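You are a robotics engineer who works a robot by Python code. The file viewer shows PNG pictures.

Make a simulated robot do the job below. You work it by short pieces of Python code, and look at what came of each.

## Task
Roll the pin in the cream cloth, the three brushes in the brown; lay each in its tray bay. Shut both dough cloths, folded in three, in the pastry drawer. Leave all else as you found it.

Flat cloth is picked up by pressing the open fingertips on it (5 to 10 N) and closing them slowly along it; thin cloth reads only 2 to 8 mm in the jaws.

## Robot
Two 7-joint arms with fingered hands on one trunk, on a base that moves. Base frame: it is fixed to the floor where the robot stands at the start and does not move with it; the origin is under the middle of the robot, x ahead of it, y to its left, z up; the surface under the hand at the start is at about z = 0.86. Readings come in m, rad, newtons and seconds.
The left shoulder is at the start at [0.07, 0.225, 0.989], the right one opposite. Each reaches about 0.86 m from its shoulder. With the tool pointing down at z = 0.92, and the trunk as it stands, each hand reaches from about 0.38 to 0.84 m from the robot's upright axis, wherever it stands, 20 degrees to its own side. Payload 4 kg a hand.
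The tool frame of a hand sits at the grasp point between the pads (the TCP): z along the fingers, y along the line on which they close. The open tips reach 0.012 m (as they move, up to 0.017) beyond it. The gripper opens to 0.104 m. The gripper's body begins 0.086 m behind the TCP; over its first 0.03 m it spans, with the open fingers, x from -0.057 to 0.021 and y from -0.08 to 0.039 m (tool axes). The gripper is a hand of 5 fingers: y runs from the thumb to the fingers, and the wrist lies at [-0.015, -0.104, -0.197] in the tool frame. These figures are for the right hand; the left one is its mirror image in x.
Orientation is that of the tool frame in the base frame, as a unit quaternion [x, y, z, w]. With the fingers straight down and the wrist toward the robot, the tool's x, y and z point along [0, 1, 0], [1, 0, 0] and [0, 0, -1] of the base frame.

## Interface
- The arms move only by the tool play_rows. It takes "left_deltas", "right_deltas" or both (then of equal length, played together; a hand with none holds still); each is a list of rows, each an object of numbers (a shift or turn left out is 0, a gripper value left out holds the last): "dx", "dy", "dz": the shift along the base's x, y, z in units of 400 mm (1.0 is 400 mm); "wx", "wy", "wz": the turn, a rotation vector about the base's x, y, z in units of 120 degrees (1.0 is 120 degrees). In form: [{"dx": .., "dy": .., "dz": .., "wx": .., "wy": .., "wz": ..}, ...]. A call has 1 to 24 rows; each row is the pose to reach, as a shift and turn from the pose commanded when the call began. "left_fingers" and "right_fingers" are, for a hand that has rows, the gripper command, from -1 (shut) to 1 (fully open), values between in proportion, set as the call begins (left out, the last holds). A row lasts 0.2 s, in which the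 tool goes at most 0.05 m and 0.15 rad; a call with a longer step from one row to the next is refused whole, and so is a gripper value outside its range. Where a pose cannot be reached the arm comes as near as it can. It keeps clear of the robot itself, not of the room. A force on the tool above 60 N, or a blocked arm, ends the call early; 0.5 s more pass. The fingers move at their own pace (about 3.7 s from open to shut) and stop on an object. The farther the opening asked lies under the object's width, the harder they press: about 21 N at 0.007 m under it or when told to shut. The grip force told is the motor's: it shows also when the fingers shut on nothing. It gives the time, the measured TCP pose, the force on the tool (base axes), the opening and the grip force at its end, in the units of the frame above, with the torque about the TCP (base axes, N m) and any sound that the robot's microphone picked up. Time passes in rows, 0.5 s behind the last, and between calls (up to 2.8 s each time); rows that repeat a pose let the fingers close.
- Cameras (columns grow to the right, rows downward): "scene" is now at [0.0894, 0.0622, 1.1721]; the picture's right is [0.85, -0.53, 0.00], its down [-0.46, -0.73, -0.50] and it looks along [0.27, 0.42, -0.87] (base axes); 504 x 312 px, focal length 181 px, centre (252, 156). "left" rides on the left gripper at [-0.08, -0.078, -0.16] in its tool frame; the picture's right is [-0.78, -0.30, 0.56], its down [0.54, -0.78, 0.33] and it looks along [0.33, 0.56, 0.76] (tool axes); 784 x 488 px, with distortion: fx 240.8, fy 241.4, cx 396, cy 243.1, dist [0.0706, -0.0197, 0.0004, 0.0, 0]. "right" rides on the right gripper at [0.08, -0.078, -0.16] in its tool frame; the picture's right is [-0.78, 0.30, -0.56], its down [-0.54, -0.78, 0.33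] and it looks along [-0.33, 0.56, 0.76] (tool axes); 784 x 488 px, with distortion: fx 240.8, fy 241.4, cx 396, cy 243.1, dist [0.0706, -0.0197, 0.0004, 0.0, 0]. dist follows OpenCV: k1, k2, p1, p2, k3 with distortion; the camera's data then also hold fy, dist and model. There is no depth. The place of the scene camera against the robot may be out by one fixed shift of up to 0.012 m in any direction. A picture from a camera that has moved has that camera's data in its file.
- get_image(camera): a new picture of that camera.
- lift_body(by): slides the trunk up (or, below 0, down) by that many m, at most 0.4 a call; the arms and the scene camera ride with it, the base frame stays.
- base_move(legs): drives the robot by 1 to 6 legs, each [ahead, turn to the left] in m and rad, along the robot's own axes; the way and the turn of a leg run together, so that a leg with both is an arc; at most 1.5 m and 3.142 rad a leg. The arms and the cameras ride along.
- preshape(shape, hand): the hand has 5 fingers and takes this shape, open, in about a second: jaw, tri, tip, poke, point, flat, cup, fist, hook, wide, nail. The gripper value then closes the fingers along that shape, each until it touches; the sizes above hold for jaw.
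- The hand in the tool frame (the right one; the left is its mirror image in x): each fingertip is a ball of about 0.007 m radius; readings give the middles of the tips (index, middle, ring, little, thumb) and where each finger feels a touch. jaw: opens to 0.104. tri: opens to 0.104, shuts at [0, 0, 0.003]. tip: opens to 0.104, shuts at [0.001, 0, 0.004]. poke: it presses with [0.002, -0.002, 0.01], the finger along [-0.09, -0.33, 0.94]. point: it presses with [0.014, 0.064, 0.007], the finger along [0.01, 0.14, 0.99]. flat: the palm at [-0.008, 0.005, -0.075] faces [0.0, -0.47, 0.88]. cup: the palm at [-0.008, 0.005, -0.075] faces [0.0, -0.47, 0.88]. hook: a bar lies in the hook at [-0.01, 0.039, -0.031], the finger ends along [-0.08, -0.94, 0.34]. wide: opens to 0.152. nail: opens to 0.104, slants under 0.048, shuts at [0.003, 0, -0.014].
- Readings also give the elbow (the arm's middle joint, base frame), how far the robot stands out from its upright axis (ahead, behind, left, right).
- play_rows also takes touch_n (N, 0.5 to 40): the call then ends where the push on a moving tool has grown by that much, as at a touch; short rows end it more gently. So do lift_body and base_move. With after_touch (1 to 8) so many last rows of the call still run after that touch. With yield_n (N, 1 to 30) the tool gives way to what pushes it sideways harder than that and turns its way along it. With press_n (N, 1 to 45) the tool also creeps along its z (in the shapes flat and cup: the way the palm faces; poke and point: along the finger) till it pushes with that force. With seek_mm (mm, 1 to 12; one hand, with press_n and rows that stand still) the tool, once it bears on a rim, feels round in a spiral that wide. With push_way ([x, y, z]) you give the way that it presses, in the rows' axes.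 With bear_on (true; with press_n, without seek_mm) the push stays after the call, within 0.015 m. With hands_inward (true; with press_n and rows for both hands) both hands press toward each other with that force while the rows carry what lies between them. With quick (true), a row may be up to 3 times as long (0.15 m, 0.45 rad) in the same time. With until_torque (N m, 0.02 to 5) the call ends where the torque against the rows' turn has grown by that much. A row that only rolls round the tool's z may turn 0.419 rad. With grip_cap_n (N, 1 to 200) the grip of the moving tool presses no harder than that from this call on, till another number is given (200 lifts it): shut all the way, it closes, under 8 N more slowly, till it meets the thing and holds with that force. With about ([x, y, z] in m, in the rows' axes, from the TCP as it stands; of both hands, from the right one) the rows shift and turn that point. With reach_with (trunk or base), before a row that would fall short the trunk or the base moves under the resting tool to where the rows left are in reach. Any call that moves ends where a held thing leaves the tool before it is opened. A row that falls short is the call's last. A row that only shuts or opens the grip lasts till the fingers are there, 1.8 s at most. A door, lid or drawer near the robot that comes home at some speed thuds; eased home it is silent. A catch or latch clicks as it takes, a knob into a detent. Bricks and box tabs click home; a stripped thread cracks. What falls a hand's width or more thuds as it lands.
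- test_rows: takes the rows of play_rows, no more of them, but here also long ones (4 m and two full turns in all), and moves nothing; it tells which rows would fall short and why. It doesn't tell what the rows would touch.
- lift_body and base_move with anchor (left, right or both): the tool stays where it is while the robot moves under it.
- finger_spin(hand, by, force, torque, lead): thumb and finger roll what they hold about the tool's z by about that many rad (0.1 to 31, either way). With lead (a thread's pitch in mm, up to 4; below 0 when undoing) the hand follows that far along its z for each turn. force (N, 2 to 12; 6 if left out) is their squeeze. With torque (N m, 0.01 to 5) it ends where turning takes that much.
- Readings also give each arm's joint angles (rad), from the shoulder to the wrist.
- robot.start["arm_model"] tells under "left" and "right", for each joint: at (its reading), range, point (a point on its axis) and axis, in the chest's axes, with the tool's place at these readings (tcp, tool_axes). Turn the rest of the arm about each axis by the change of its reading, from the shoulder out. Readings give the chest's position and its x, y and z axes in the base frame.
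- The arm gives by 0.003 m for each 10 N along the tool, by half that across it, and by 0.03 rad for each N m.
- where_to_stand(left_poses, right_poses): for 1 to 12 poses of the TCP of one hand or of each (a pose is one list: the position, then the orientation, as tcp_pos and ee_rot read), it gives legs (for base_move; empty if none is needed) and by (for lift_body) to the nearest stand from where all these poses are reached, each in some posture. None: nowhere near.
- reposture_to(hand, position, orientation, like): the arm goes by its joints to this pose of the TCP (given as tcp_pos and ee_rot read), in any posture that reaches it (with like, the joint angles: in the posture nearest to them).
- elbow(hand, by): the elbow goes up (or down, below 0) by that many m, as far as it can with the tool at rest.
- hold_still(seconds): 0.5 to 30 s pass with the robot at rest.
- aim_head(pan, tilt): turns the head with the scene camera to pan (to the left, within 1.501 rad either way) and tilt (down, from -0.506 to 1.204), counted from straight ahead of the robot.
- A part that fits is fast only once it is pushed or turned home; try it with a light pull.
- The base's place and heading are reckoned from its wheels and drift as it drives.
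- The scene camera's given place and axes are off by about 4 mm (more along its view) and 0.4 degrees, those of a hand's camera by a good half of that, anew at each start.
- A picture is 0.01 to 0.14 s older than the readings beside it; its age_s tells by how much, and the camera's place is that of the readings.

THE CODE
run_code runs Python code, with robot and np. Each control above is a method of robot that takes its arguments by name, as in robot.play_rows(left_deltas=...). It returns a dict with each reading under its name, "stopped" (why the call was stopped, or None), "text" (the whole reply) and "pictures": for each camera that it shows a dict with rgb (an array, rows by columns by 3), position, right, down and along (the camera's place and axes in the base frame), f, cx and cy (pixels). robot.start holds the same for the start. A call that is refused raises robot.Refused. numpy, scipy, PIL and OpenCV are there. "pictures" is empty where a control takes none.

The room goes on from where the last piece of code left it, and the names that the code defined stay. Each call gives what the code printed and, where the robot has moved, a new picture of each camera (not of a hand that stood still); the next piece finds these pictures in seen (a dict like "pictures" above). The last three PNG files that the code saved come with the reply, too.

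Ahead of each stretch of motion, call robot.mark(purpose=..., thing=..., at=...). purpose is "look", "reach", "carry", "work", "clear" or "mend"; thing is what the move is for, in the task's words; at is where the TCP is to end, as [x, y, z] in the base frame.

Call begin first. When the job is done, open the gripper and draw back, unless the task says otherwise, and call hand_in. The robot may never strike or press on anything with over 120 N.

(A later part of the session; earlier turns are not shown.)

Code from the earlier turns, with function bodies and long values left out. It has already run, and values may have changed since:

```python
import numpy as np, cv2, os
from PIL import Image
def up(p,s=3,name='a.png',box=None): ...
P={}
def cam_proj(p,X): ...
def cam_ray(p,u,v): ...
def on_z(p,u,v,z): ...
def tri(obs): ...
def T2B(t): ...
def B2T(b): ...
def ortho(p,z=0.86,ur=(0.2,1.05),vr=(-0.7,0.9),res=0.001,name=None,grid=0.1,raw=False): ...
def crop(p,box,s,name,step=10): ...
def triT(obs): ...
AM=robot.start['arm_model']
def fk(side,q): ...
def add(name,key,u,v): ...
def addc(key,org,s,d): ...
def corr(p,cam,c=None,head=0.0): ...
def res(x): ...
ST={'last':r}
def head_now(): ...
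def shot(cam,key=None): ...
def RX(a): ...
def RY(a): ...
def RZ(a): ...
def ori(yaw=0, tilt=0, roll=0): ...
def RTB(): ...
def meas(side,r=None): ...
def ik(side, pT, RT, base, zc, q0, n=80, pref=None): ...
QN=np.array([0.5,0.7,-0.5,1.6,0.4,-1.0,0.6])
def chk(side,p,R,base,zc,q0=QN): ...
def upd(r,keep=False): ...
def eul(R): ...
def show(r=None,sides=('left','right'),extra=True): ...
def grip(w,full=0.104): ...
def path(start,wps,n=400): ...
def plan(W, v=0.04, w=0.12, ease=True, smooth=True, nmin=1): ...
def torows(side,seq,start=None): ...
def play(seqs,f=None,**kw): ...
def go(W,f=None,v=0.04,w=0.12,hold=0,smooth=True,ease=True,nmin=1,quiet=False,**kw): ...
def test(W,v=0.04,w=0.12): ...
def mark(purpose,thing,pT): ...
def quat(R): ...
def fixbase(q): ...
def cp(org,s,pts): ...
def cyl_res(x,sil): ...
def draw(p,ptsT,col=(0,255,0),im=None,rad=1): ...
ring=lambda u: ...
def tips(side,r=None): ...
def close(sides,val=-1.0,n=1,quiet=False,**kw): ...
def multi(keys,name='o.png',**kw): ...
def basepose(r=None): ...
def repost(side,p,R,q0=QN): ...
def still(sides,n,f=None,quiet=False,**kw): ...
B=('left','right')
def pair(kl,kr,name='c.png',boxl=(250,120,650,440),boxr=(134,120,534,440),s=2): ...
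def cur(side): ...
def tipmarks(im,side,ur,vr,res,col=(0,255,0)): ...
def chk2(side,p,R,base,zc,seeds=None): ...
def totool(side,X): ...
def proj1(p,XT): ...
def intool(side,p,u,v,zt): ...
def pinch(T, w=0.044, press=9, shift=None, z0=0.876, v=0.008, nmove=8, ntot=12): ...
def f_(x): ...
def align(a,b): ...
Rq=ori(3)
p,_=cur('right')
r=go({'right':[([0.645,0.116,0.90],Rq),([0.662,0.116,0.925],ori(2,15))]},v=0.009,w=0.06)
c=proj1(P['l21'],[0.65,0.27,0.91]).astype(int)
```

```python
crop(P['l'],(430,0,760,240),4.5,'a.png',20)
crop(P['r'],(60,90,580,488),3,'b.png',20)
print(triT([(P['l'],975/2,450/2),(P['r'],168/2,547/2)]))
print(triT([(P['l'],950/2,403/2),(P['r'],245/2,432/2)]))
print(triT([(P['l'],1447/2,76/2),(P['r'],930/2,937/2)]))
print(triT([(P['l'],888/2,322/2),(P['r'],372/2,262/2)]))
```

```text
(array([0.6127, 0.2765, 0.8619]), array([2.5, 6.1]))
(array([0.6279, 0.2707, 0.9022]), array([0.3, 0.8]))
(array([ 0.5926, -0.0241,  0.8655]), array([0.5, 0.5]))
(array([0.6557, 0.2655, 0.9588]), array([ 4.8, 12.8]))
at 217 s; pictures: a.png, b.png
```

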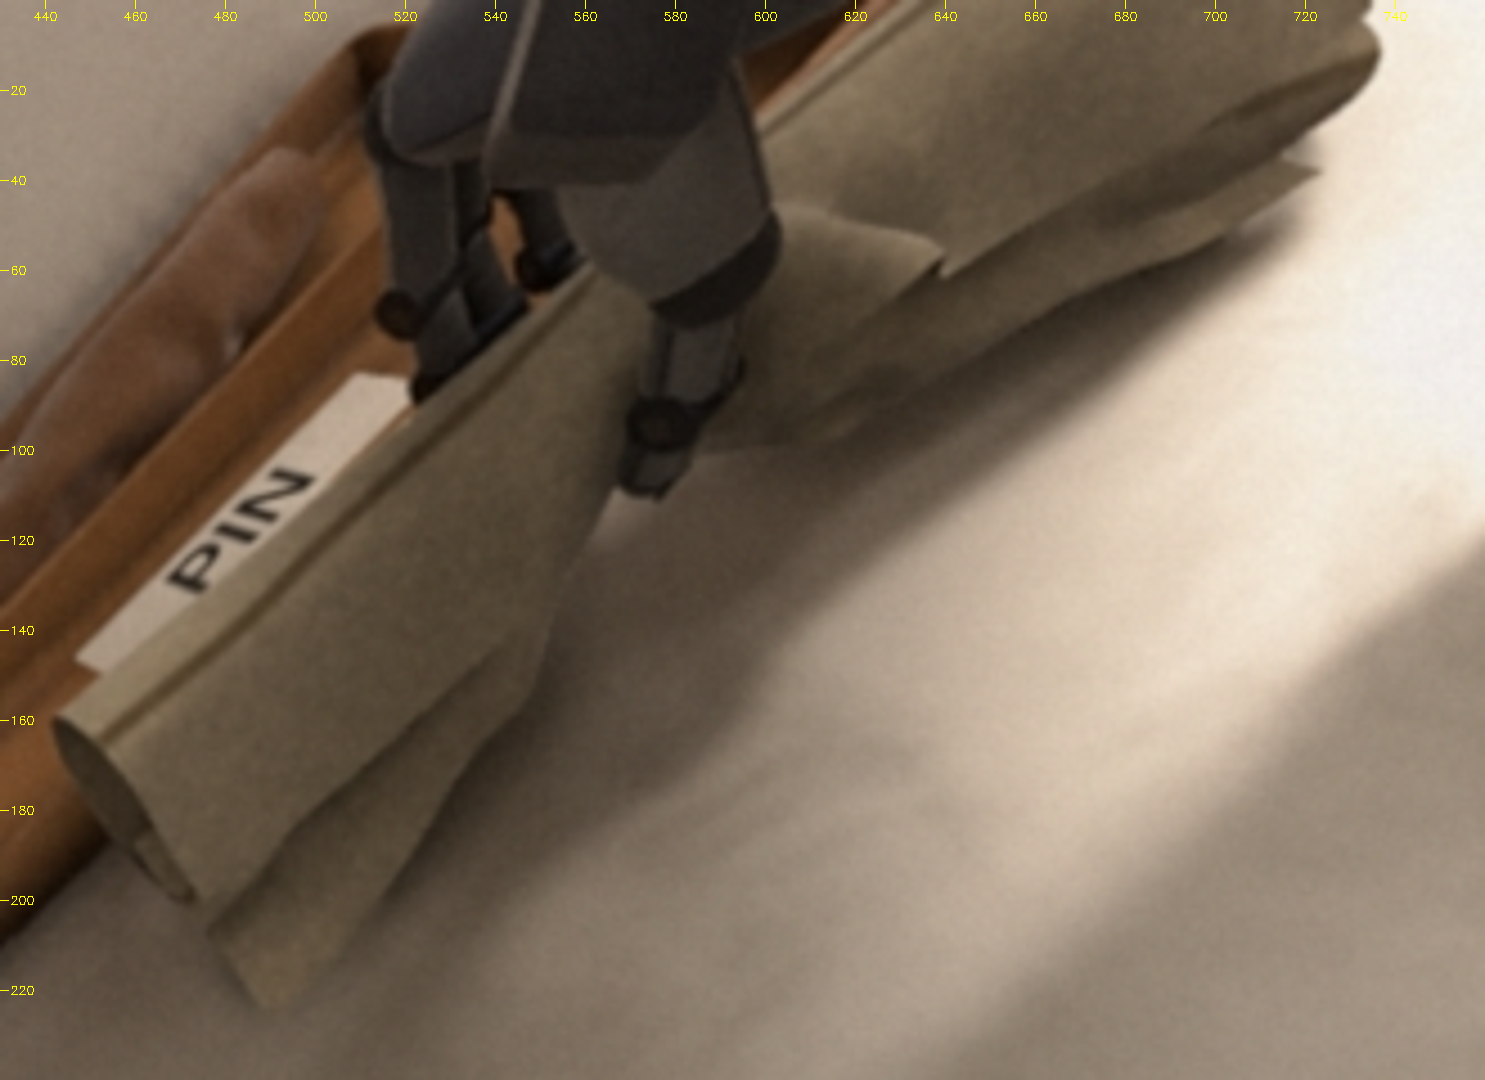

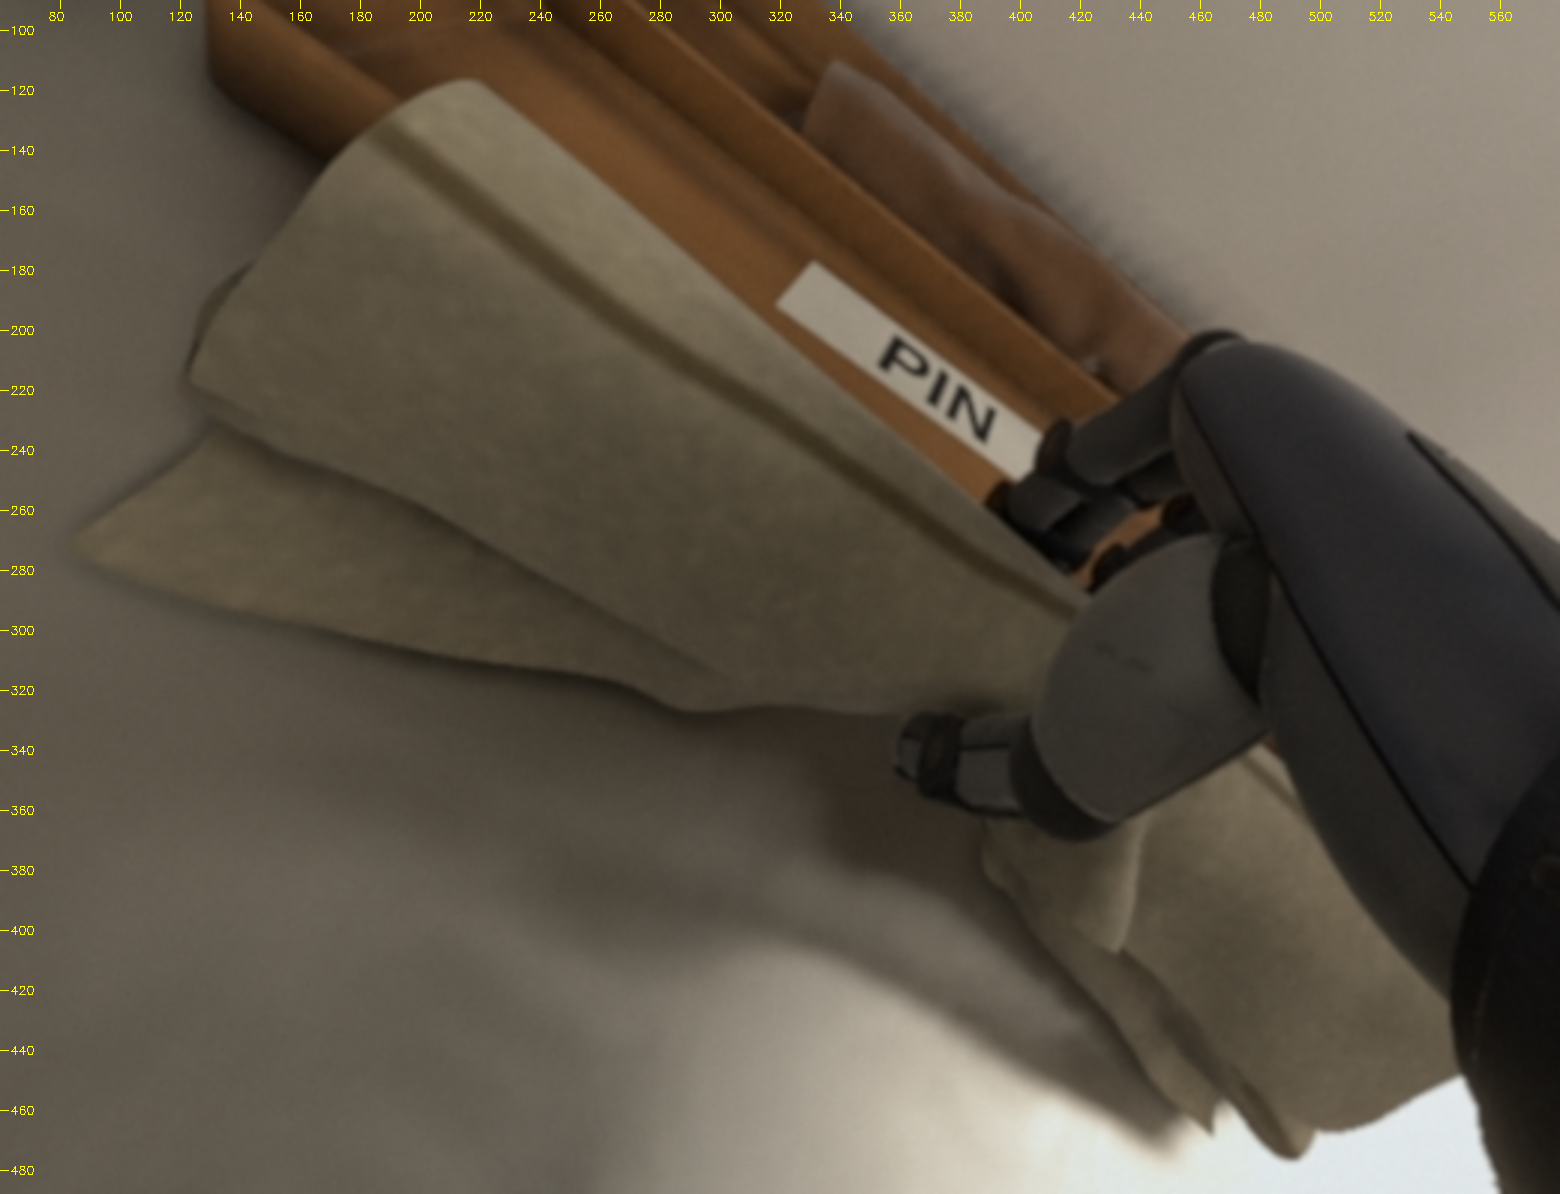

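```python
mark('mend','pin in the cream cloth',[0.595,0.116,0.877])
W={'right':[([0.645,0.116,0.945],ori(2,14)),([0.585,0.116,0.950],ori(1,12)),([0.555,0.116,0.932],ori(1,10)),([0.575,0.116,0.902],ori(1,8)),([0.597,0.116,0.8785],ori(1,5))]}
test(W)
r=go(W,v=0.02,hold=1)
```

```text
TEST 6 every row is in reach
right fingertips at the last pose, as now bent (base frame): [[0.537, 0.314, 0.875], [0.54, 0.297, 0.874], [0.545, 0.28, 0.877], [0.579, 0.276, 0.894], [0.49, 0.293, 0.872]]
t 219.8 stopped None base [ 0.158 -0.003] 0.299 zc 1.2689
  right [0.597  0.1158 0.8787] ytr [ 1.   4.8 -0.1] F [ 0.6  0.8 -1.5] w 0.0226 g 20.8 el [ 0.46 -0.2   0.99] q [ 0.5   0.23 -1.13  1.91 -0.17 -1.78  1.34]
   > right_touch: [[0.0128, 0.007, -0.0005], [-0.0097, 0.0028, 0.0032], [-0.0275, 0.0042, -0.001], -, [0.0021, -0.0342, -0.0032]]
   > right joints allow a turn about the tool's z of: [0.524, -4.712]
at 220 s; pictures: scene, right
```

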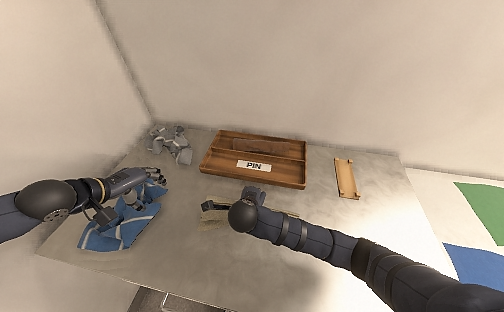

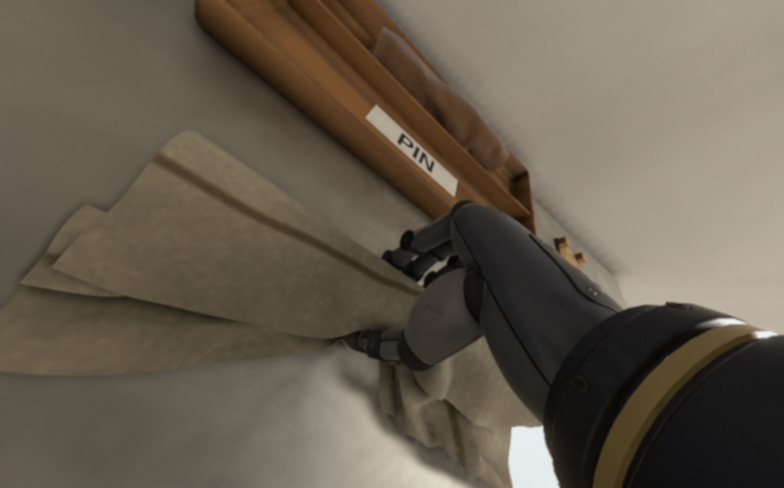

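```python
mark('clear','pin in the cream cloth',[0.60,-0.06,1.0])
close(('right',),grip(0.068),quiet=True)
W={'right':[([0.597,0.116,0.93],ori(1,5)),([0.60,0.05,0.985],ori(5,5)),([0.60,-0.06,1.0],ori(15,5))]}
r=go(W,v=0.035)
shot('scene','s'); shot('left','l'); shot('right','r')
multi(['s','l','r'],z=0.862,ur=(0.42,0.74),vr=(-0.12,0.36),res=0.0006,grid=0.05)
```

```text
t 223.5 stopped None base [ 0.158 -0.003] 0.299 zc 1.2683
  right [ 0.6018 -0.0503  0.9988] ytr [14.4  4.9  0. ] F [-0.8  0.2  0.4] w 0.0667 g 0.1 el [ 0.47 -0.38  1.06] q [ 0.43  0.79 -0.72  2.51  0.31 -1.75  1.06]
   > right hand out of reach, approached as far as the arm can: row 9 (row 9: joint 4 at its end (1 is at the shoulder); short by 0.01 m and 0.017 rad)
   > right joints allow a turn about the tool's z of: [0.349, -4.538]
at 223 s; pictures: scene, right, o.png
```

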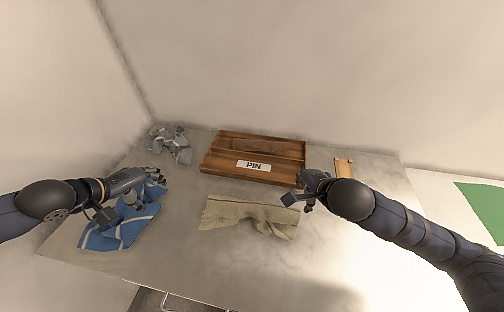

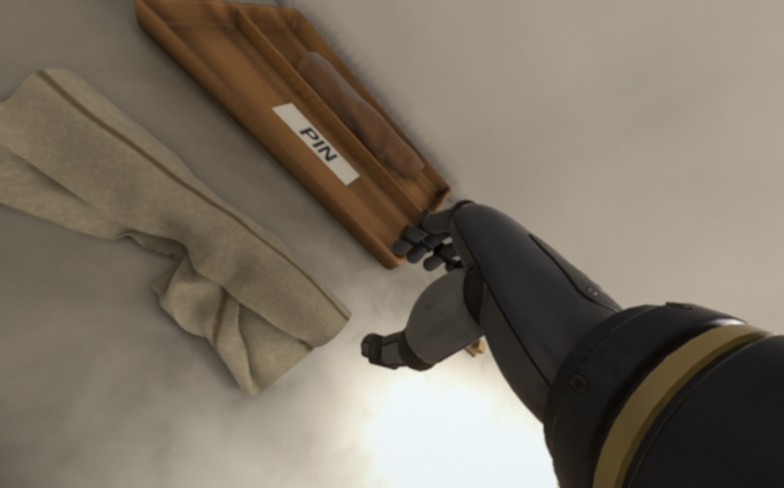

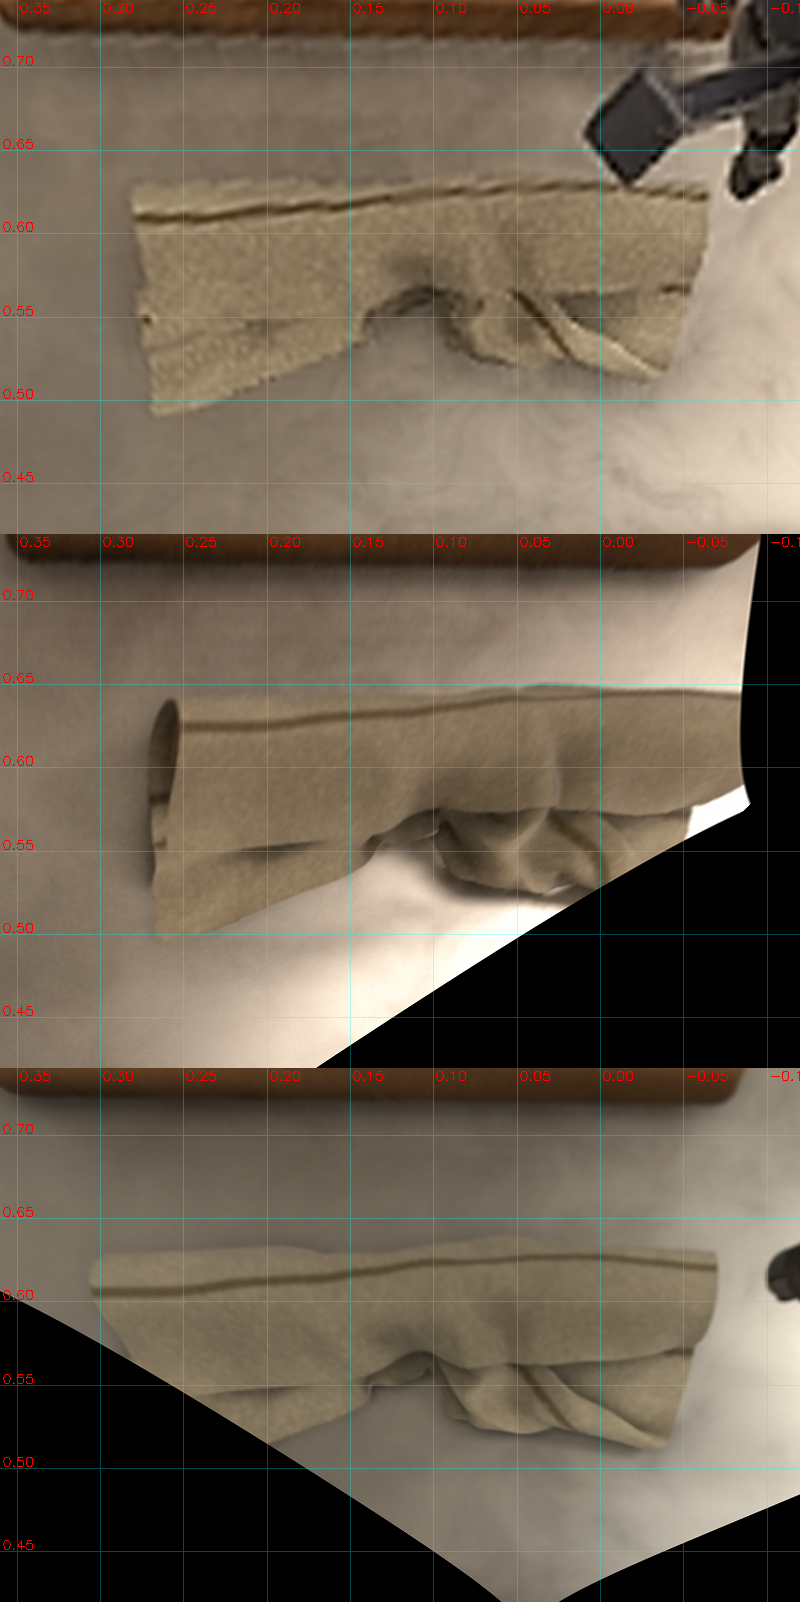

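```python
crop(P['r'],(90,190,370,420),5,'a.png',20)
crop(P['l'],(480,0,784,330),4,'b.png',20)
crop(P['s'],(190,185,310,250),11,'c.png',10)
```

```text
at 223 s; pictures: a.png, b.png, c.png
```

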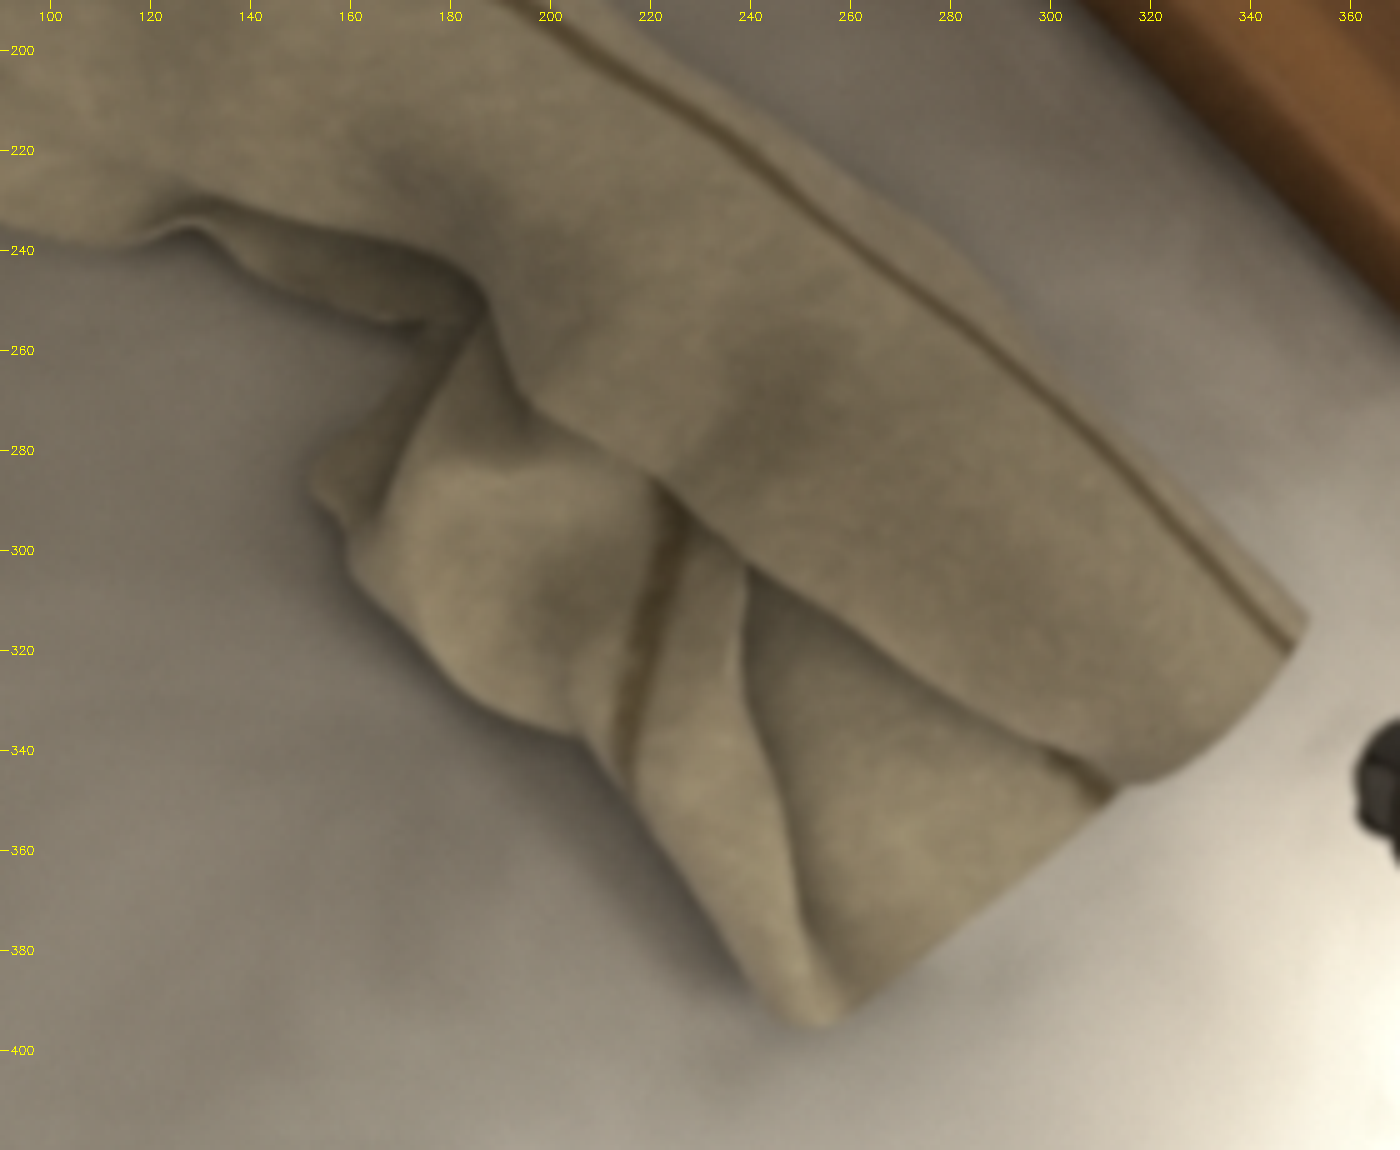

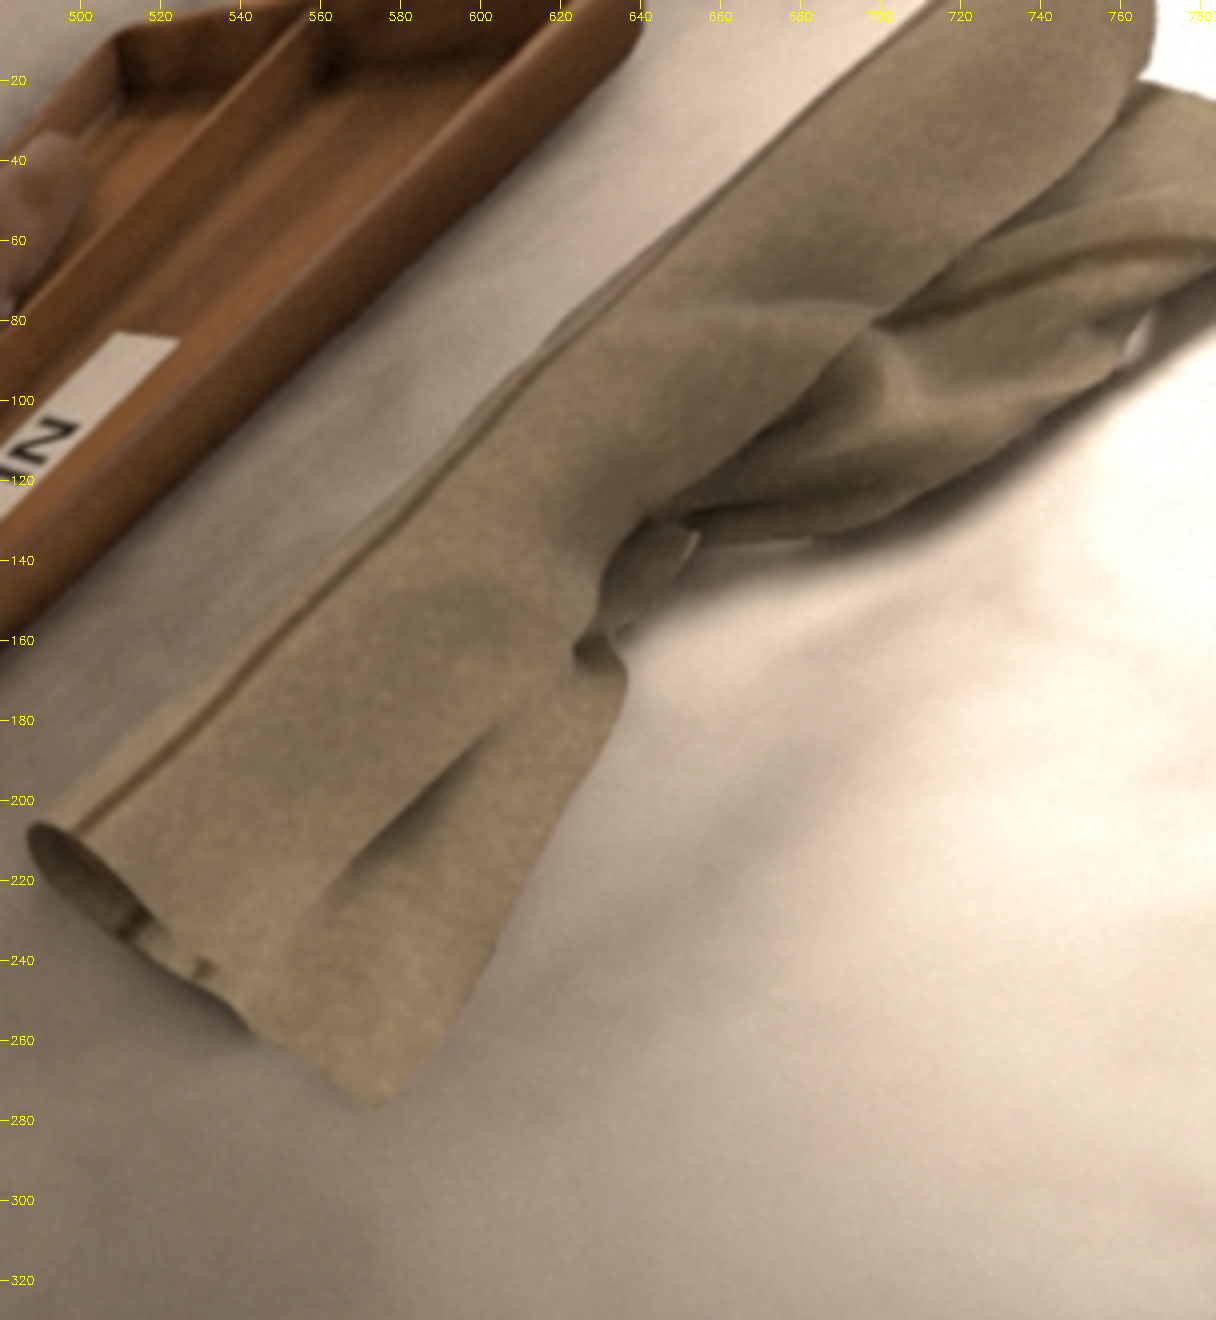

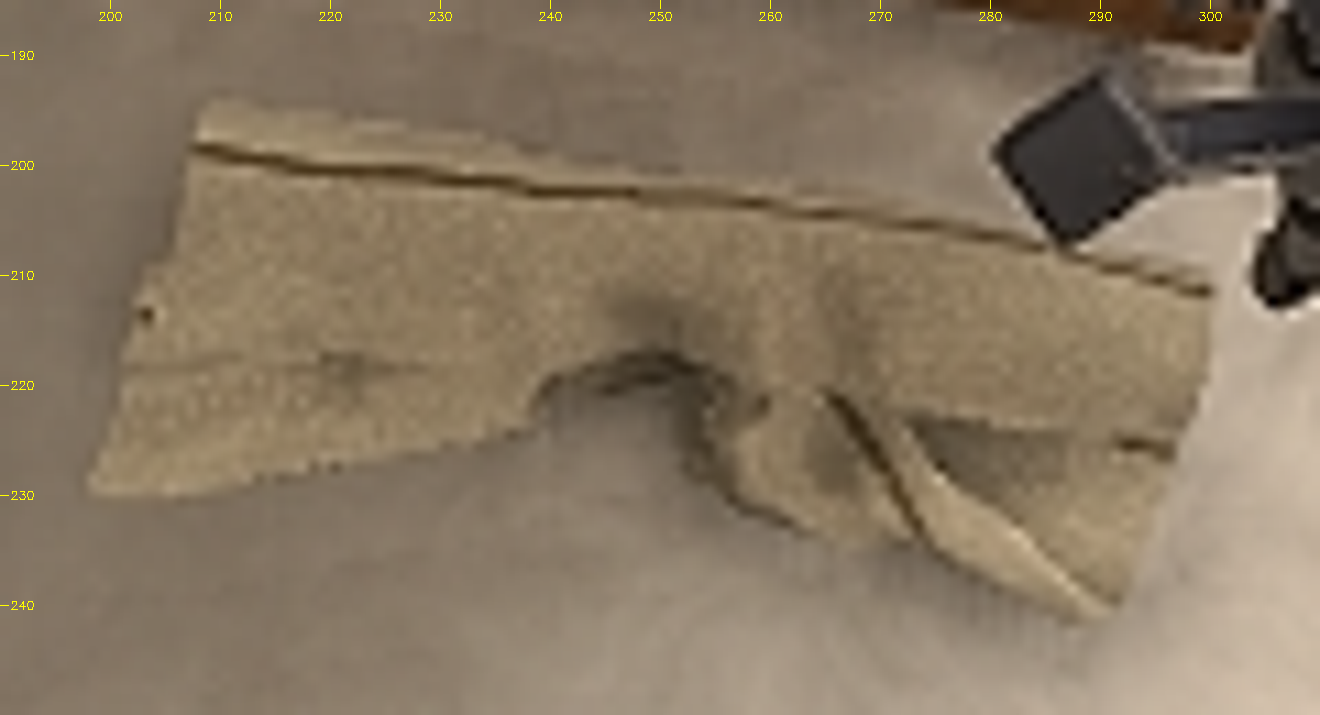

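```python
for a in [(152,284),(165,297),(187,253),(207,338),(216,348),(255,393),(225,288),(190,300)]:
    print(a,[B2T(on_z(P['r'],a[0],a[1],z)).round(3) for z in (0.862,0.875)])
print(triT([(P['r'],225,288),(P['l'],702,82),(P['s'],265.5,221)]))
print(triT([(P['r'],187,253),(P['l'],645,130)]))
tl=np.array(ST['last']['left_fingertips']); tr=np.array(ST['last']['right_fingertips']); print(tl,tr)
def tipsat(side,w):
    a=np.array([[0.006,0.059,0.003],[-0.011,0.059,0.004],[-0.028,0.06,0],[-0.043,0.057,-0.019],[0,-0.06,0.002]])
    b=np.array([[0.006,0.007,0.004],[-0.011,0.007,0.004],[-0.027,0.008,0],[-0.042,0.01,-0.012],[0,-0.008,0.003]])
    t=b+(a-b)*w/0.104
    if side=='left': t[:,0]*=-1
    return t
for ro in (15,-15):
    print(ro,(tipsat('right',0.044)@ori(35,-10,ro).T).round(3), (ori(35,-10,ro)@np.array([0.08,-0.078,-0.16])).round(3))
```

```text
(152, 284) [array([0.532, 0.092, 0.862]), array([0.531, 0.088, 0.875])]
(165, 297) [array([0.531, 0.077, 0.862]), array([0.529, 0.073, 0.875])]
(187, 253) [array([0.567, 0.099, 0.862]), array([0.564, 0.095, 0.875])]
(207, 338) [array([0.525, 0.027, 0.862]), array([0.524, 0.026, 0.875])]
(216, 348) [array([0.523, 0.016, 0.862]), array([0.522, 0.015, 0.875])]
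(255, 393) [array([ 0.515, -0.037,  0.862]), array([ 0.514, -0.035,  0.875])]
(225, 288) [array([0.564, 0.052, 0.862]), array([0.561, 0.05 , 0.875])]
(190, 300) [array([0.539, 0.062, 0.862]), array([0.537, 0.06 , 0.875])]
(array([0.5586, 0.0503, 0.8803]), array([1.8, 1.9, 0.8]))
(array([0.568 , 0.0988, 0.8655]), array([2.2, 2.3]))
[[-0.0061  0.0422  0.0039]
 [ 0.0115  0.0428  0.004 ]
 [ 0.0277  0.0426  0.0013]
 [ 0.0418  0.0428 -0.0123]
 [ 0.0003 -0.0428  0.0036]] [[ 0.0063  0.0406  0.0045]
 [-0.0104  0.0412  0.0045]
 [-0.0281  0.0422  0.0002]
 [-0.0428  0.0436 -0.013 ]
 [ 0.0002 -0.0433  0.0026]]
15 [[ 0.019  0.022 -0.007]
 [ 0.028  0.008 -0.012]
 [ 0.038 -0.005 -0.012]
 [ 0.05  -0.02  -0.002]
 [-0.025 -0.017  0.003]] [-0.059  0.003  0.186]
-15 [[ 0.02   0.02  -0.01 ]
 [ 0.03   0.007 -0.006]
 [ 0.04  -0.004  0.002]
 [ 0.049 -0.011  0.02 ]
 [-0.024 -0.018  0.003]] [-0.112  0.066  0.145]
at 223 s; pictures: none, as the robot has not moved
```

```python
def tcp_for_tip(side,tip,R,w,k=0): return np.array(tip,float)-R@tipsat(side,w)[k]
RdR=ori(35,-10,-15); RdL=ori(-35,-10,15)
poses={'right':[(tcp_for_tip('right',[0.538,0.066,0.868],RdR,0.044),RdR),(tcp_for_tip('right',[0.442,-0.04,0.868],ori(15,-10,-15),0.044),ori(15,-10,-15)),(np.array([0.46,-0.02,0.872]),ori(0)),(np.array([0.56,-0.02,0.99]),ori(0,10)),(np.array([0.66,-0.02,0.885]),ori(0,15))],
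'left':[(tcp_for_tip('left',[0.517,0.25,0.868],RdL,0.044),RdL),(tcp_for_tip('left',[0.45,0.255,0.868],ori(-15,-10,15),0.044),ori(-15,-10,15)),(np.array([0.46,0.24,0.872]),ori(0)),(np.array([0.56,0.24,0.99]),ori(0,10)),(np.array([0.66,0.24,0.885]),ori(0,15))]}
for base in [(0.01,-0.025,0.0),(0.012,-0.036,0.15),(0.0,0.04,0.0),(0.0,0.10,0.0)]:
    print(base)
    for s in B:
        for p,R in poses[s]:
            sc,q,ep,er,el,m=chk2(s,p,R,base,1.268,seeds=[QN]); print('  ',s,p.round(3),q.round(2),round(ep,3),round(er,3),'el',el.round(2),'m',round(m,2))
print(AM['left']['range'])
```

```text
(0.01, -0.025, 0.0)
   left [0.497 0.27  0.878] [ 0.51  1.03 -0.84  1.95  0.73 -1.08  0.11] 0.0 0.0 el [0.18 0.48 1.11] m 0.56
   left [0.425 0.267 0.878] [ 0.34  1.09 -0.82  2.2   0.47 -1.28  0.63] 0.0 0.0 el [0.15 0.49 1.12] m 0.32
   left [0.46  0.24  0.872] [ 0.18  0.99 -0.64  2.13  0.38 -1.14  0.92] 0.0 0.0 el [0.13 0.47 1.08] m 0.38
   left [0.56 0.24 0.99] [ 0.54  0.95 -0.65  2.07  0.51 -1.23  0.83] 0.0 0.0 el [0.2  0.46 1.1 ] m 0.45
   left [0.66  0.24  0.885] [ 0.5   0.63 -0.61  1.55  0.29 -0.87  0.64] 0.0 0.0 el [0.23 0.38 1.04] m 0.96
   right [0.518 0.046 0.878] [ 0.88  0.08 -1.3   1.5   0.4  -1.45  0.57] 0.0 0.0 el [ 0.34 -0.26  1.06] m 0.48
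   right [ 0.417 -0.052  0.878] [ 0.53  0.26 -1.13  1.99  0.08 -1.83  0.76] 0.0 0.0 el [ 0.25 -0.32  0.99] m 0.18
   right [ 0.46  -0.02   0.872] [ 0.37  0.17 -0.95  1.91 -0.13 -1.62  0.95] 0.0 0.0 el [ 0.21 -0.29  0.97] m 0.39
   right [ 0.56 -0.02  0.99] [ 0.76  0.19 -0.98  1.85  0.05 -1.66  1.  ] 0.0 0.0 el [ 0.31 -0.3   1.04] m 0.35
   right [ 0.66  -0.02   0.885] [ 0.7   0.1  -0.95  1.34 -0.12 -1.14  1.  ] 0.0 0.0 el [ 0.3  -0.27  1.02] m 0.5
(0.012, -0.036, 0.15)
   left [0.497 0.27  0.878] [ 0.66  0.84 -0.95  1.83  0.75 -1.12 -0.02] 0.0 0.0 el [0.16 0.45 1.09] m 0.68
   left [0.425 0.267 0.878] [ 0.51  0.92 -0.93  2.1   0.49 -1.32  0.49] 0.0 0.0 el [0.12 0.46 1.09] m 0.42
   left [0.46  0.24  0.872] [ 0.36  0.82 -0.75  2.03  0.41 -1.17  0.76] 0.0 0.0 el [0.11 0.44 1.05] m 0.48
   left [0.56 0.24 0.99] [ 0.7   0.76 -0.78  1.95  0.51 -1.23  0.73] 0.0 0.0 el [0.18 0.44 1.09] m 0.57
   left [0.66  0.24  0.885] [ 0.65  0.48 -0.75  1.41  0.32 -0.83  0.56] 0.0 0.0 el [0.22 0.36 1.04] m 0.88
   right [0.518 0.046 0.878] [ 0.84  0.22 -1.23  1.63  0.37 -1.51  0.64] 0.0 0.0 el [ 0.37 -0.26  1.05] m 0.49
   right [ 0.417 -0.052  0.878] [ 0.43  0.34 -1.03  2.08  0.03 -1.89  0.8 ] 0.0 0.0 el [ 0.27 -0.32  0.98] m 0.12
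   right [ 0.46  -0.02   0.872] [ 0.26  0.22 -0.83  2.01 -0.2  -1.66  0.95] 0.0 0.0 el [ 0.22 -0.29  0.96] m 0.35
   right [ 0.56 -0.02  0.99] [ 0.64  0.27 -0.84  1.97 -0.03 -1.73  0.97] 0.0 0.0 el [ 0.33 -0.29  1.02] m 0.27
   right [ 0.66  -0.02   0.885] [ 0.59  0.21 -0.81  1.49 -0.17 -1.22  0.99] 0.0 0.0 el [ 0.31 -0.27  1.01] m 0.61
(0.0, 0.04, 0.0)
   left [0.497 0.27  0.878] [ 0.6   0.87 -0.94  1.95  0.63 -1.2   0.21] 0.0 0.0 el [0.21 0.51 1.09] m 0.57
   left [0.425 0.267 0.878] [ 0.46  0.89 -0.94  2.18  0.39 -1.46  0.68] 0.0 0.0 el [0.18 0.51 1.08] m 0.33
   left [0.46  0.24  0.872] [ 0.28  0.78 -0.73  2.12  0.26 -1.31  0.93] 0.0 0.0 el [0.15 0.49 1.04] m 0.39
   left [0.56 0.24 0.99] [ 0.64  0.76 -0.76  2.05  0.39 -1.37  0.89] 0.0 0.0 el [0.23 0.48 1.08] m 0.47
   left [0.66  0.24  0.885] [ 0.56  0.5  -0.69  1.53  0.16 -0.95  0.72] 0.0 0.0 el [0.24 0.41 1.03] m 0.9
   right [0.518 0.046 0.878] [ 0.85  0.25 -1.24  1.63  0.43 -1.43  0.5 ] 0.0 0.0 el [ 0.32 -0.25  1.06] m 0.58
   right [ 0.417 -0.052  0.878] [ 0.55  0.47 -1.1   2.08  0.2  -1.74  0.76] 0.0 0.0 el [ 0.24 -0.32  1.01] m 0.26
   right [ 0.46  -0.02   0.872] [ 0.36  0.35 -0.89  2.   -0.01 -1.56  0.94] 0.0 0.0 el [ 0.19 -0.28  0.98] m 0.45
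   right [ 0.56 -0.02  0.99] [ 0.74  0.37 -0.92  1.93  0.15 -1.59  0.97] 0.0 0.0 el [ 0.29 -0.29  1.04] m 0.42
   right [ 0.66  -0.02   0.885] [ 0.66  0.23 -0.86  1.41 -0.05 -1.09  0.91] 0.0 0.0 el [ 0.28 -0.24  1.02] m 0.63
(0.0, 0.1, 0.0)
   left [0.497 0.27  0.878] [ 0.67  0.73 -1.03  1.94  0.54 -1.3   0.31] 0.0 0.0 el [0.24 0.53 1.07] m 0.58
   left [0.425 0.267 0.878] [ 0.53  0.7  -1.03  2.15  0.31 -1.6   0.73] 0.0 0.0 el [0.21 0.52 1.05] m 0.36
   left [0.46  0.24  0.872] [ 0.33  0.6  -0.8   2.09  0.15 -1.44  0.93] 0.0 0.0 el [0.17 0.5  1.01] m 0.42
   left [0.56 0.24 0.99] [ 0.69  0.6  -0.84  2.02  0.28 -1.48  0.93] 0.0 0.0 el [0.26 0.5  1.06] m 0.49
   left [0.66  0.24  0.885] [ 0.6   0.39 -0.76  1.5   0.06 -1.02  0.8 ] 0.0 0.0 el [0.26 0.44 1.02] m 0.79
   right [0.518 0.046 0.878] [ 0.81  0.41 -1.18  1.74  0.46 -1.4   0.44] 0.0 0.0 el [ 0.3  -0.24  1.06] m 0.61
   right [ 0.417 -0.052  0.878] [ 0.52  0.66 -1.04  2.16  0.28 -1.64  0.75] 0.0 0.0 el [ 0.21 -0.31  1.04] m 0.35
   right [ 0.46  -0.02   0.872] [ 0.34  0.53 -0.83  2.08  0.11 -1.48  0.93] 0.0 0.0 el [ 0.18 -0.28  1.  ] m 0.44
   right [ 0.56 -0.02  0.99] [ 0.71  0.54 -0.86  2.01  0.25 -1.51  0.94] 0.0 0.0 el [ 0.27 -0.28  1.06] m 0.49
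   right [ 0.66  -0.02   0.885] [ 0.61  0.35 -0.79  1.49  0.03 -1.04  0.83] 0.0 0.0 el [ 0.26 -0.22  1.02] m 0.75
[[-1.15192, 2.96706], [-0.40143, 2.56563], [-2.56563, 2.56563], [0.03491, 2.51327], [-2.86234, 2.86234], [-2.00713, 2.00713], [-3.00197, 3.00197]]
at 223 s; pictures: none, as the robot has not moved
```

```python
mark('mend','pin in the cream cloth',[0.518,0.046,0.91])
upd(robot.base_move(legs=[[-0.15,-0.30]])); show()
upd(robot.hold_still(seconds=0.5)); show()
pr=tcp_for_tip('right',[0.538,0.066,0.905],RdR,0.044); pl=tcp_for_tip('left',[0.517,0.25,0.905],RdL,0.044)
W={'right':[(pr+[0,-0.03,0.05],ori(25,-5,-8)),(pr,RdR)],'left':[(pl+[0,0.01,0.05],ori(-30,-5,8)),(pl,RdL)]}
test(W)
```

```text
t 225.4 stopped None base [ 0.003 -0.027] 0.01 zc 1.2683
  left [0.4624 0.2387 1.0097] ytr [-29.6  10.1   0.1] F [ 0.2 -0.8 -0.4] w 0.071 g 0.1 el [0.13 0.53 1.25] q [ 1.08  1.45 -1.36  2.26  0.98 -0.62  0.5 ]
  right [ 0.4198 -0.2014  0.999 ] ytr [-2.5  4.9  0.1] F [-1.   0.2 -0.3] w 0.0667 g 0.0 el [ 0.2  -0.47  1.06] q [ 0.43  0.79 -0.72  2.51  0.31 -1.75  1.06]
t 225.9 stopped None base [ 0.003 -0.027] 0.01 zc 1.2683
  left [0.462  0.2388 1.0098] ytr [-29.6  10.1   0.1] F [ 0.7 -0.  -0.8] w 0.071 g 0.0 el [0.13 0.53 1.25] q [ 1.08  1.45 -1.36  2.26  0.98 -0.62  0.5 ]
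  right [ 0.4194 -0.2014  0.9993] ytr [-2.6  4.9 -0. ] F [-0.9 -0.  -0.6] w 0.0667 g 0.1 el [ 0.2  -0.47  1.06] q [ 0.44  0.78 -0.72  2.51  0.31 -1.76  1.06]
   > left_mean force: [0.67, -0.6, -0.72]
   > right_mean force: [-1.09, 0.02, -0.58]
TEST 10 every row is in reach
left fingertips at the last pose, as now bent (base frame): [[0.42, 0.4, 0.903], [0.426, 0.416, 0.907], [0.431, 0.43, 0.914], [0.438, 0.439, 0.931], [0.342, 0.429, 0.92]]
right fingertips at the last pose, as now bent (base frame): [[0.494, 0.246, 0.903], [0.508, 0.237, 0.907], [0.522, 0.23, 0.915], [0.533, 0.228, 0.93], [0.451, 0.176, 0.919]]
at 226 s; pictures: scene, right, left
```

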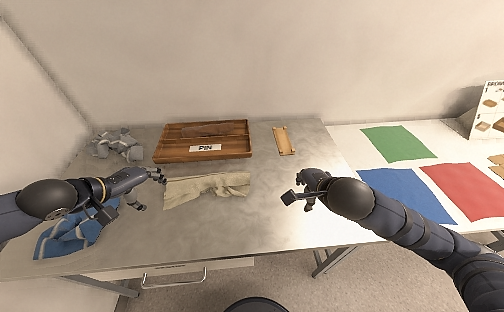

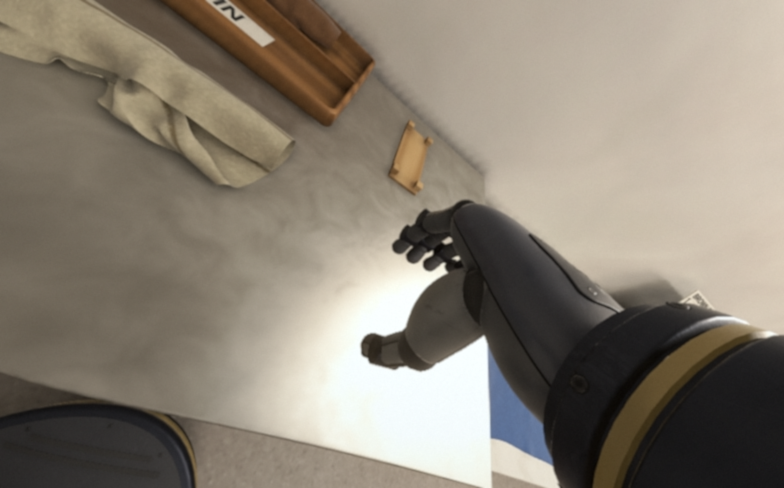

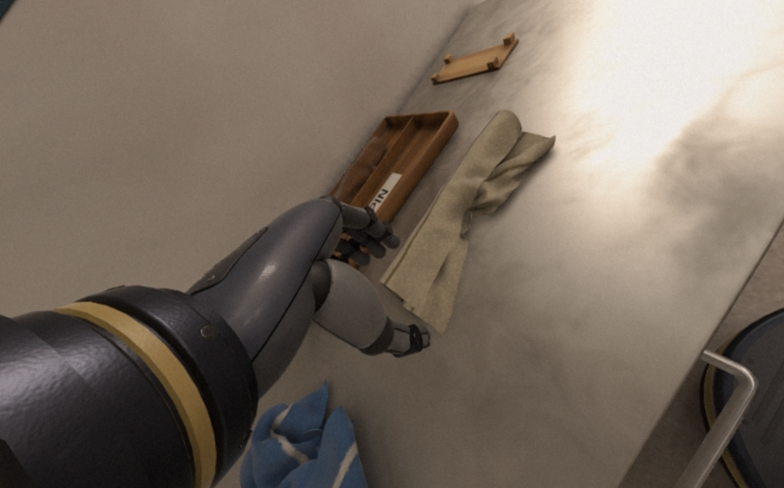

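```python
shot('scene','s'); shot('left','l'); shot('right','r')
multi(['s','l','r'],z=0.862,ur=(0.44,0.74),vr=(-0.12,0.36),res=0.0006,grid=0.05)
crop(P['r'],(20,30,310,200),5,'a.png',20)
crop(P['l'],(370,100,570,345),5,'b.png',20)
```

```text
at 226 s; pictures: o.png, a.png, b.png
```

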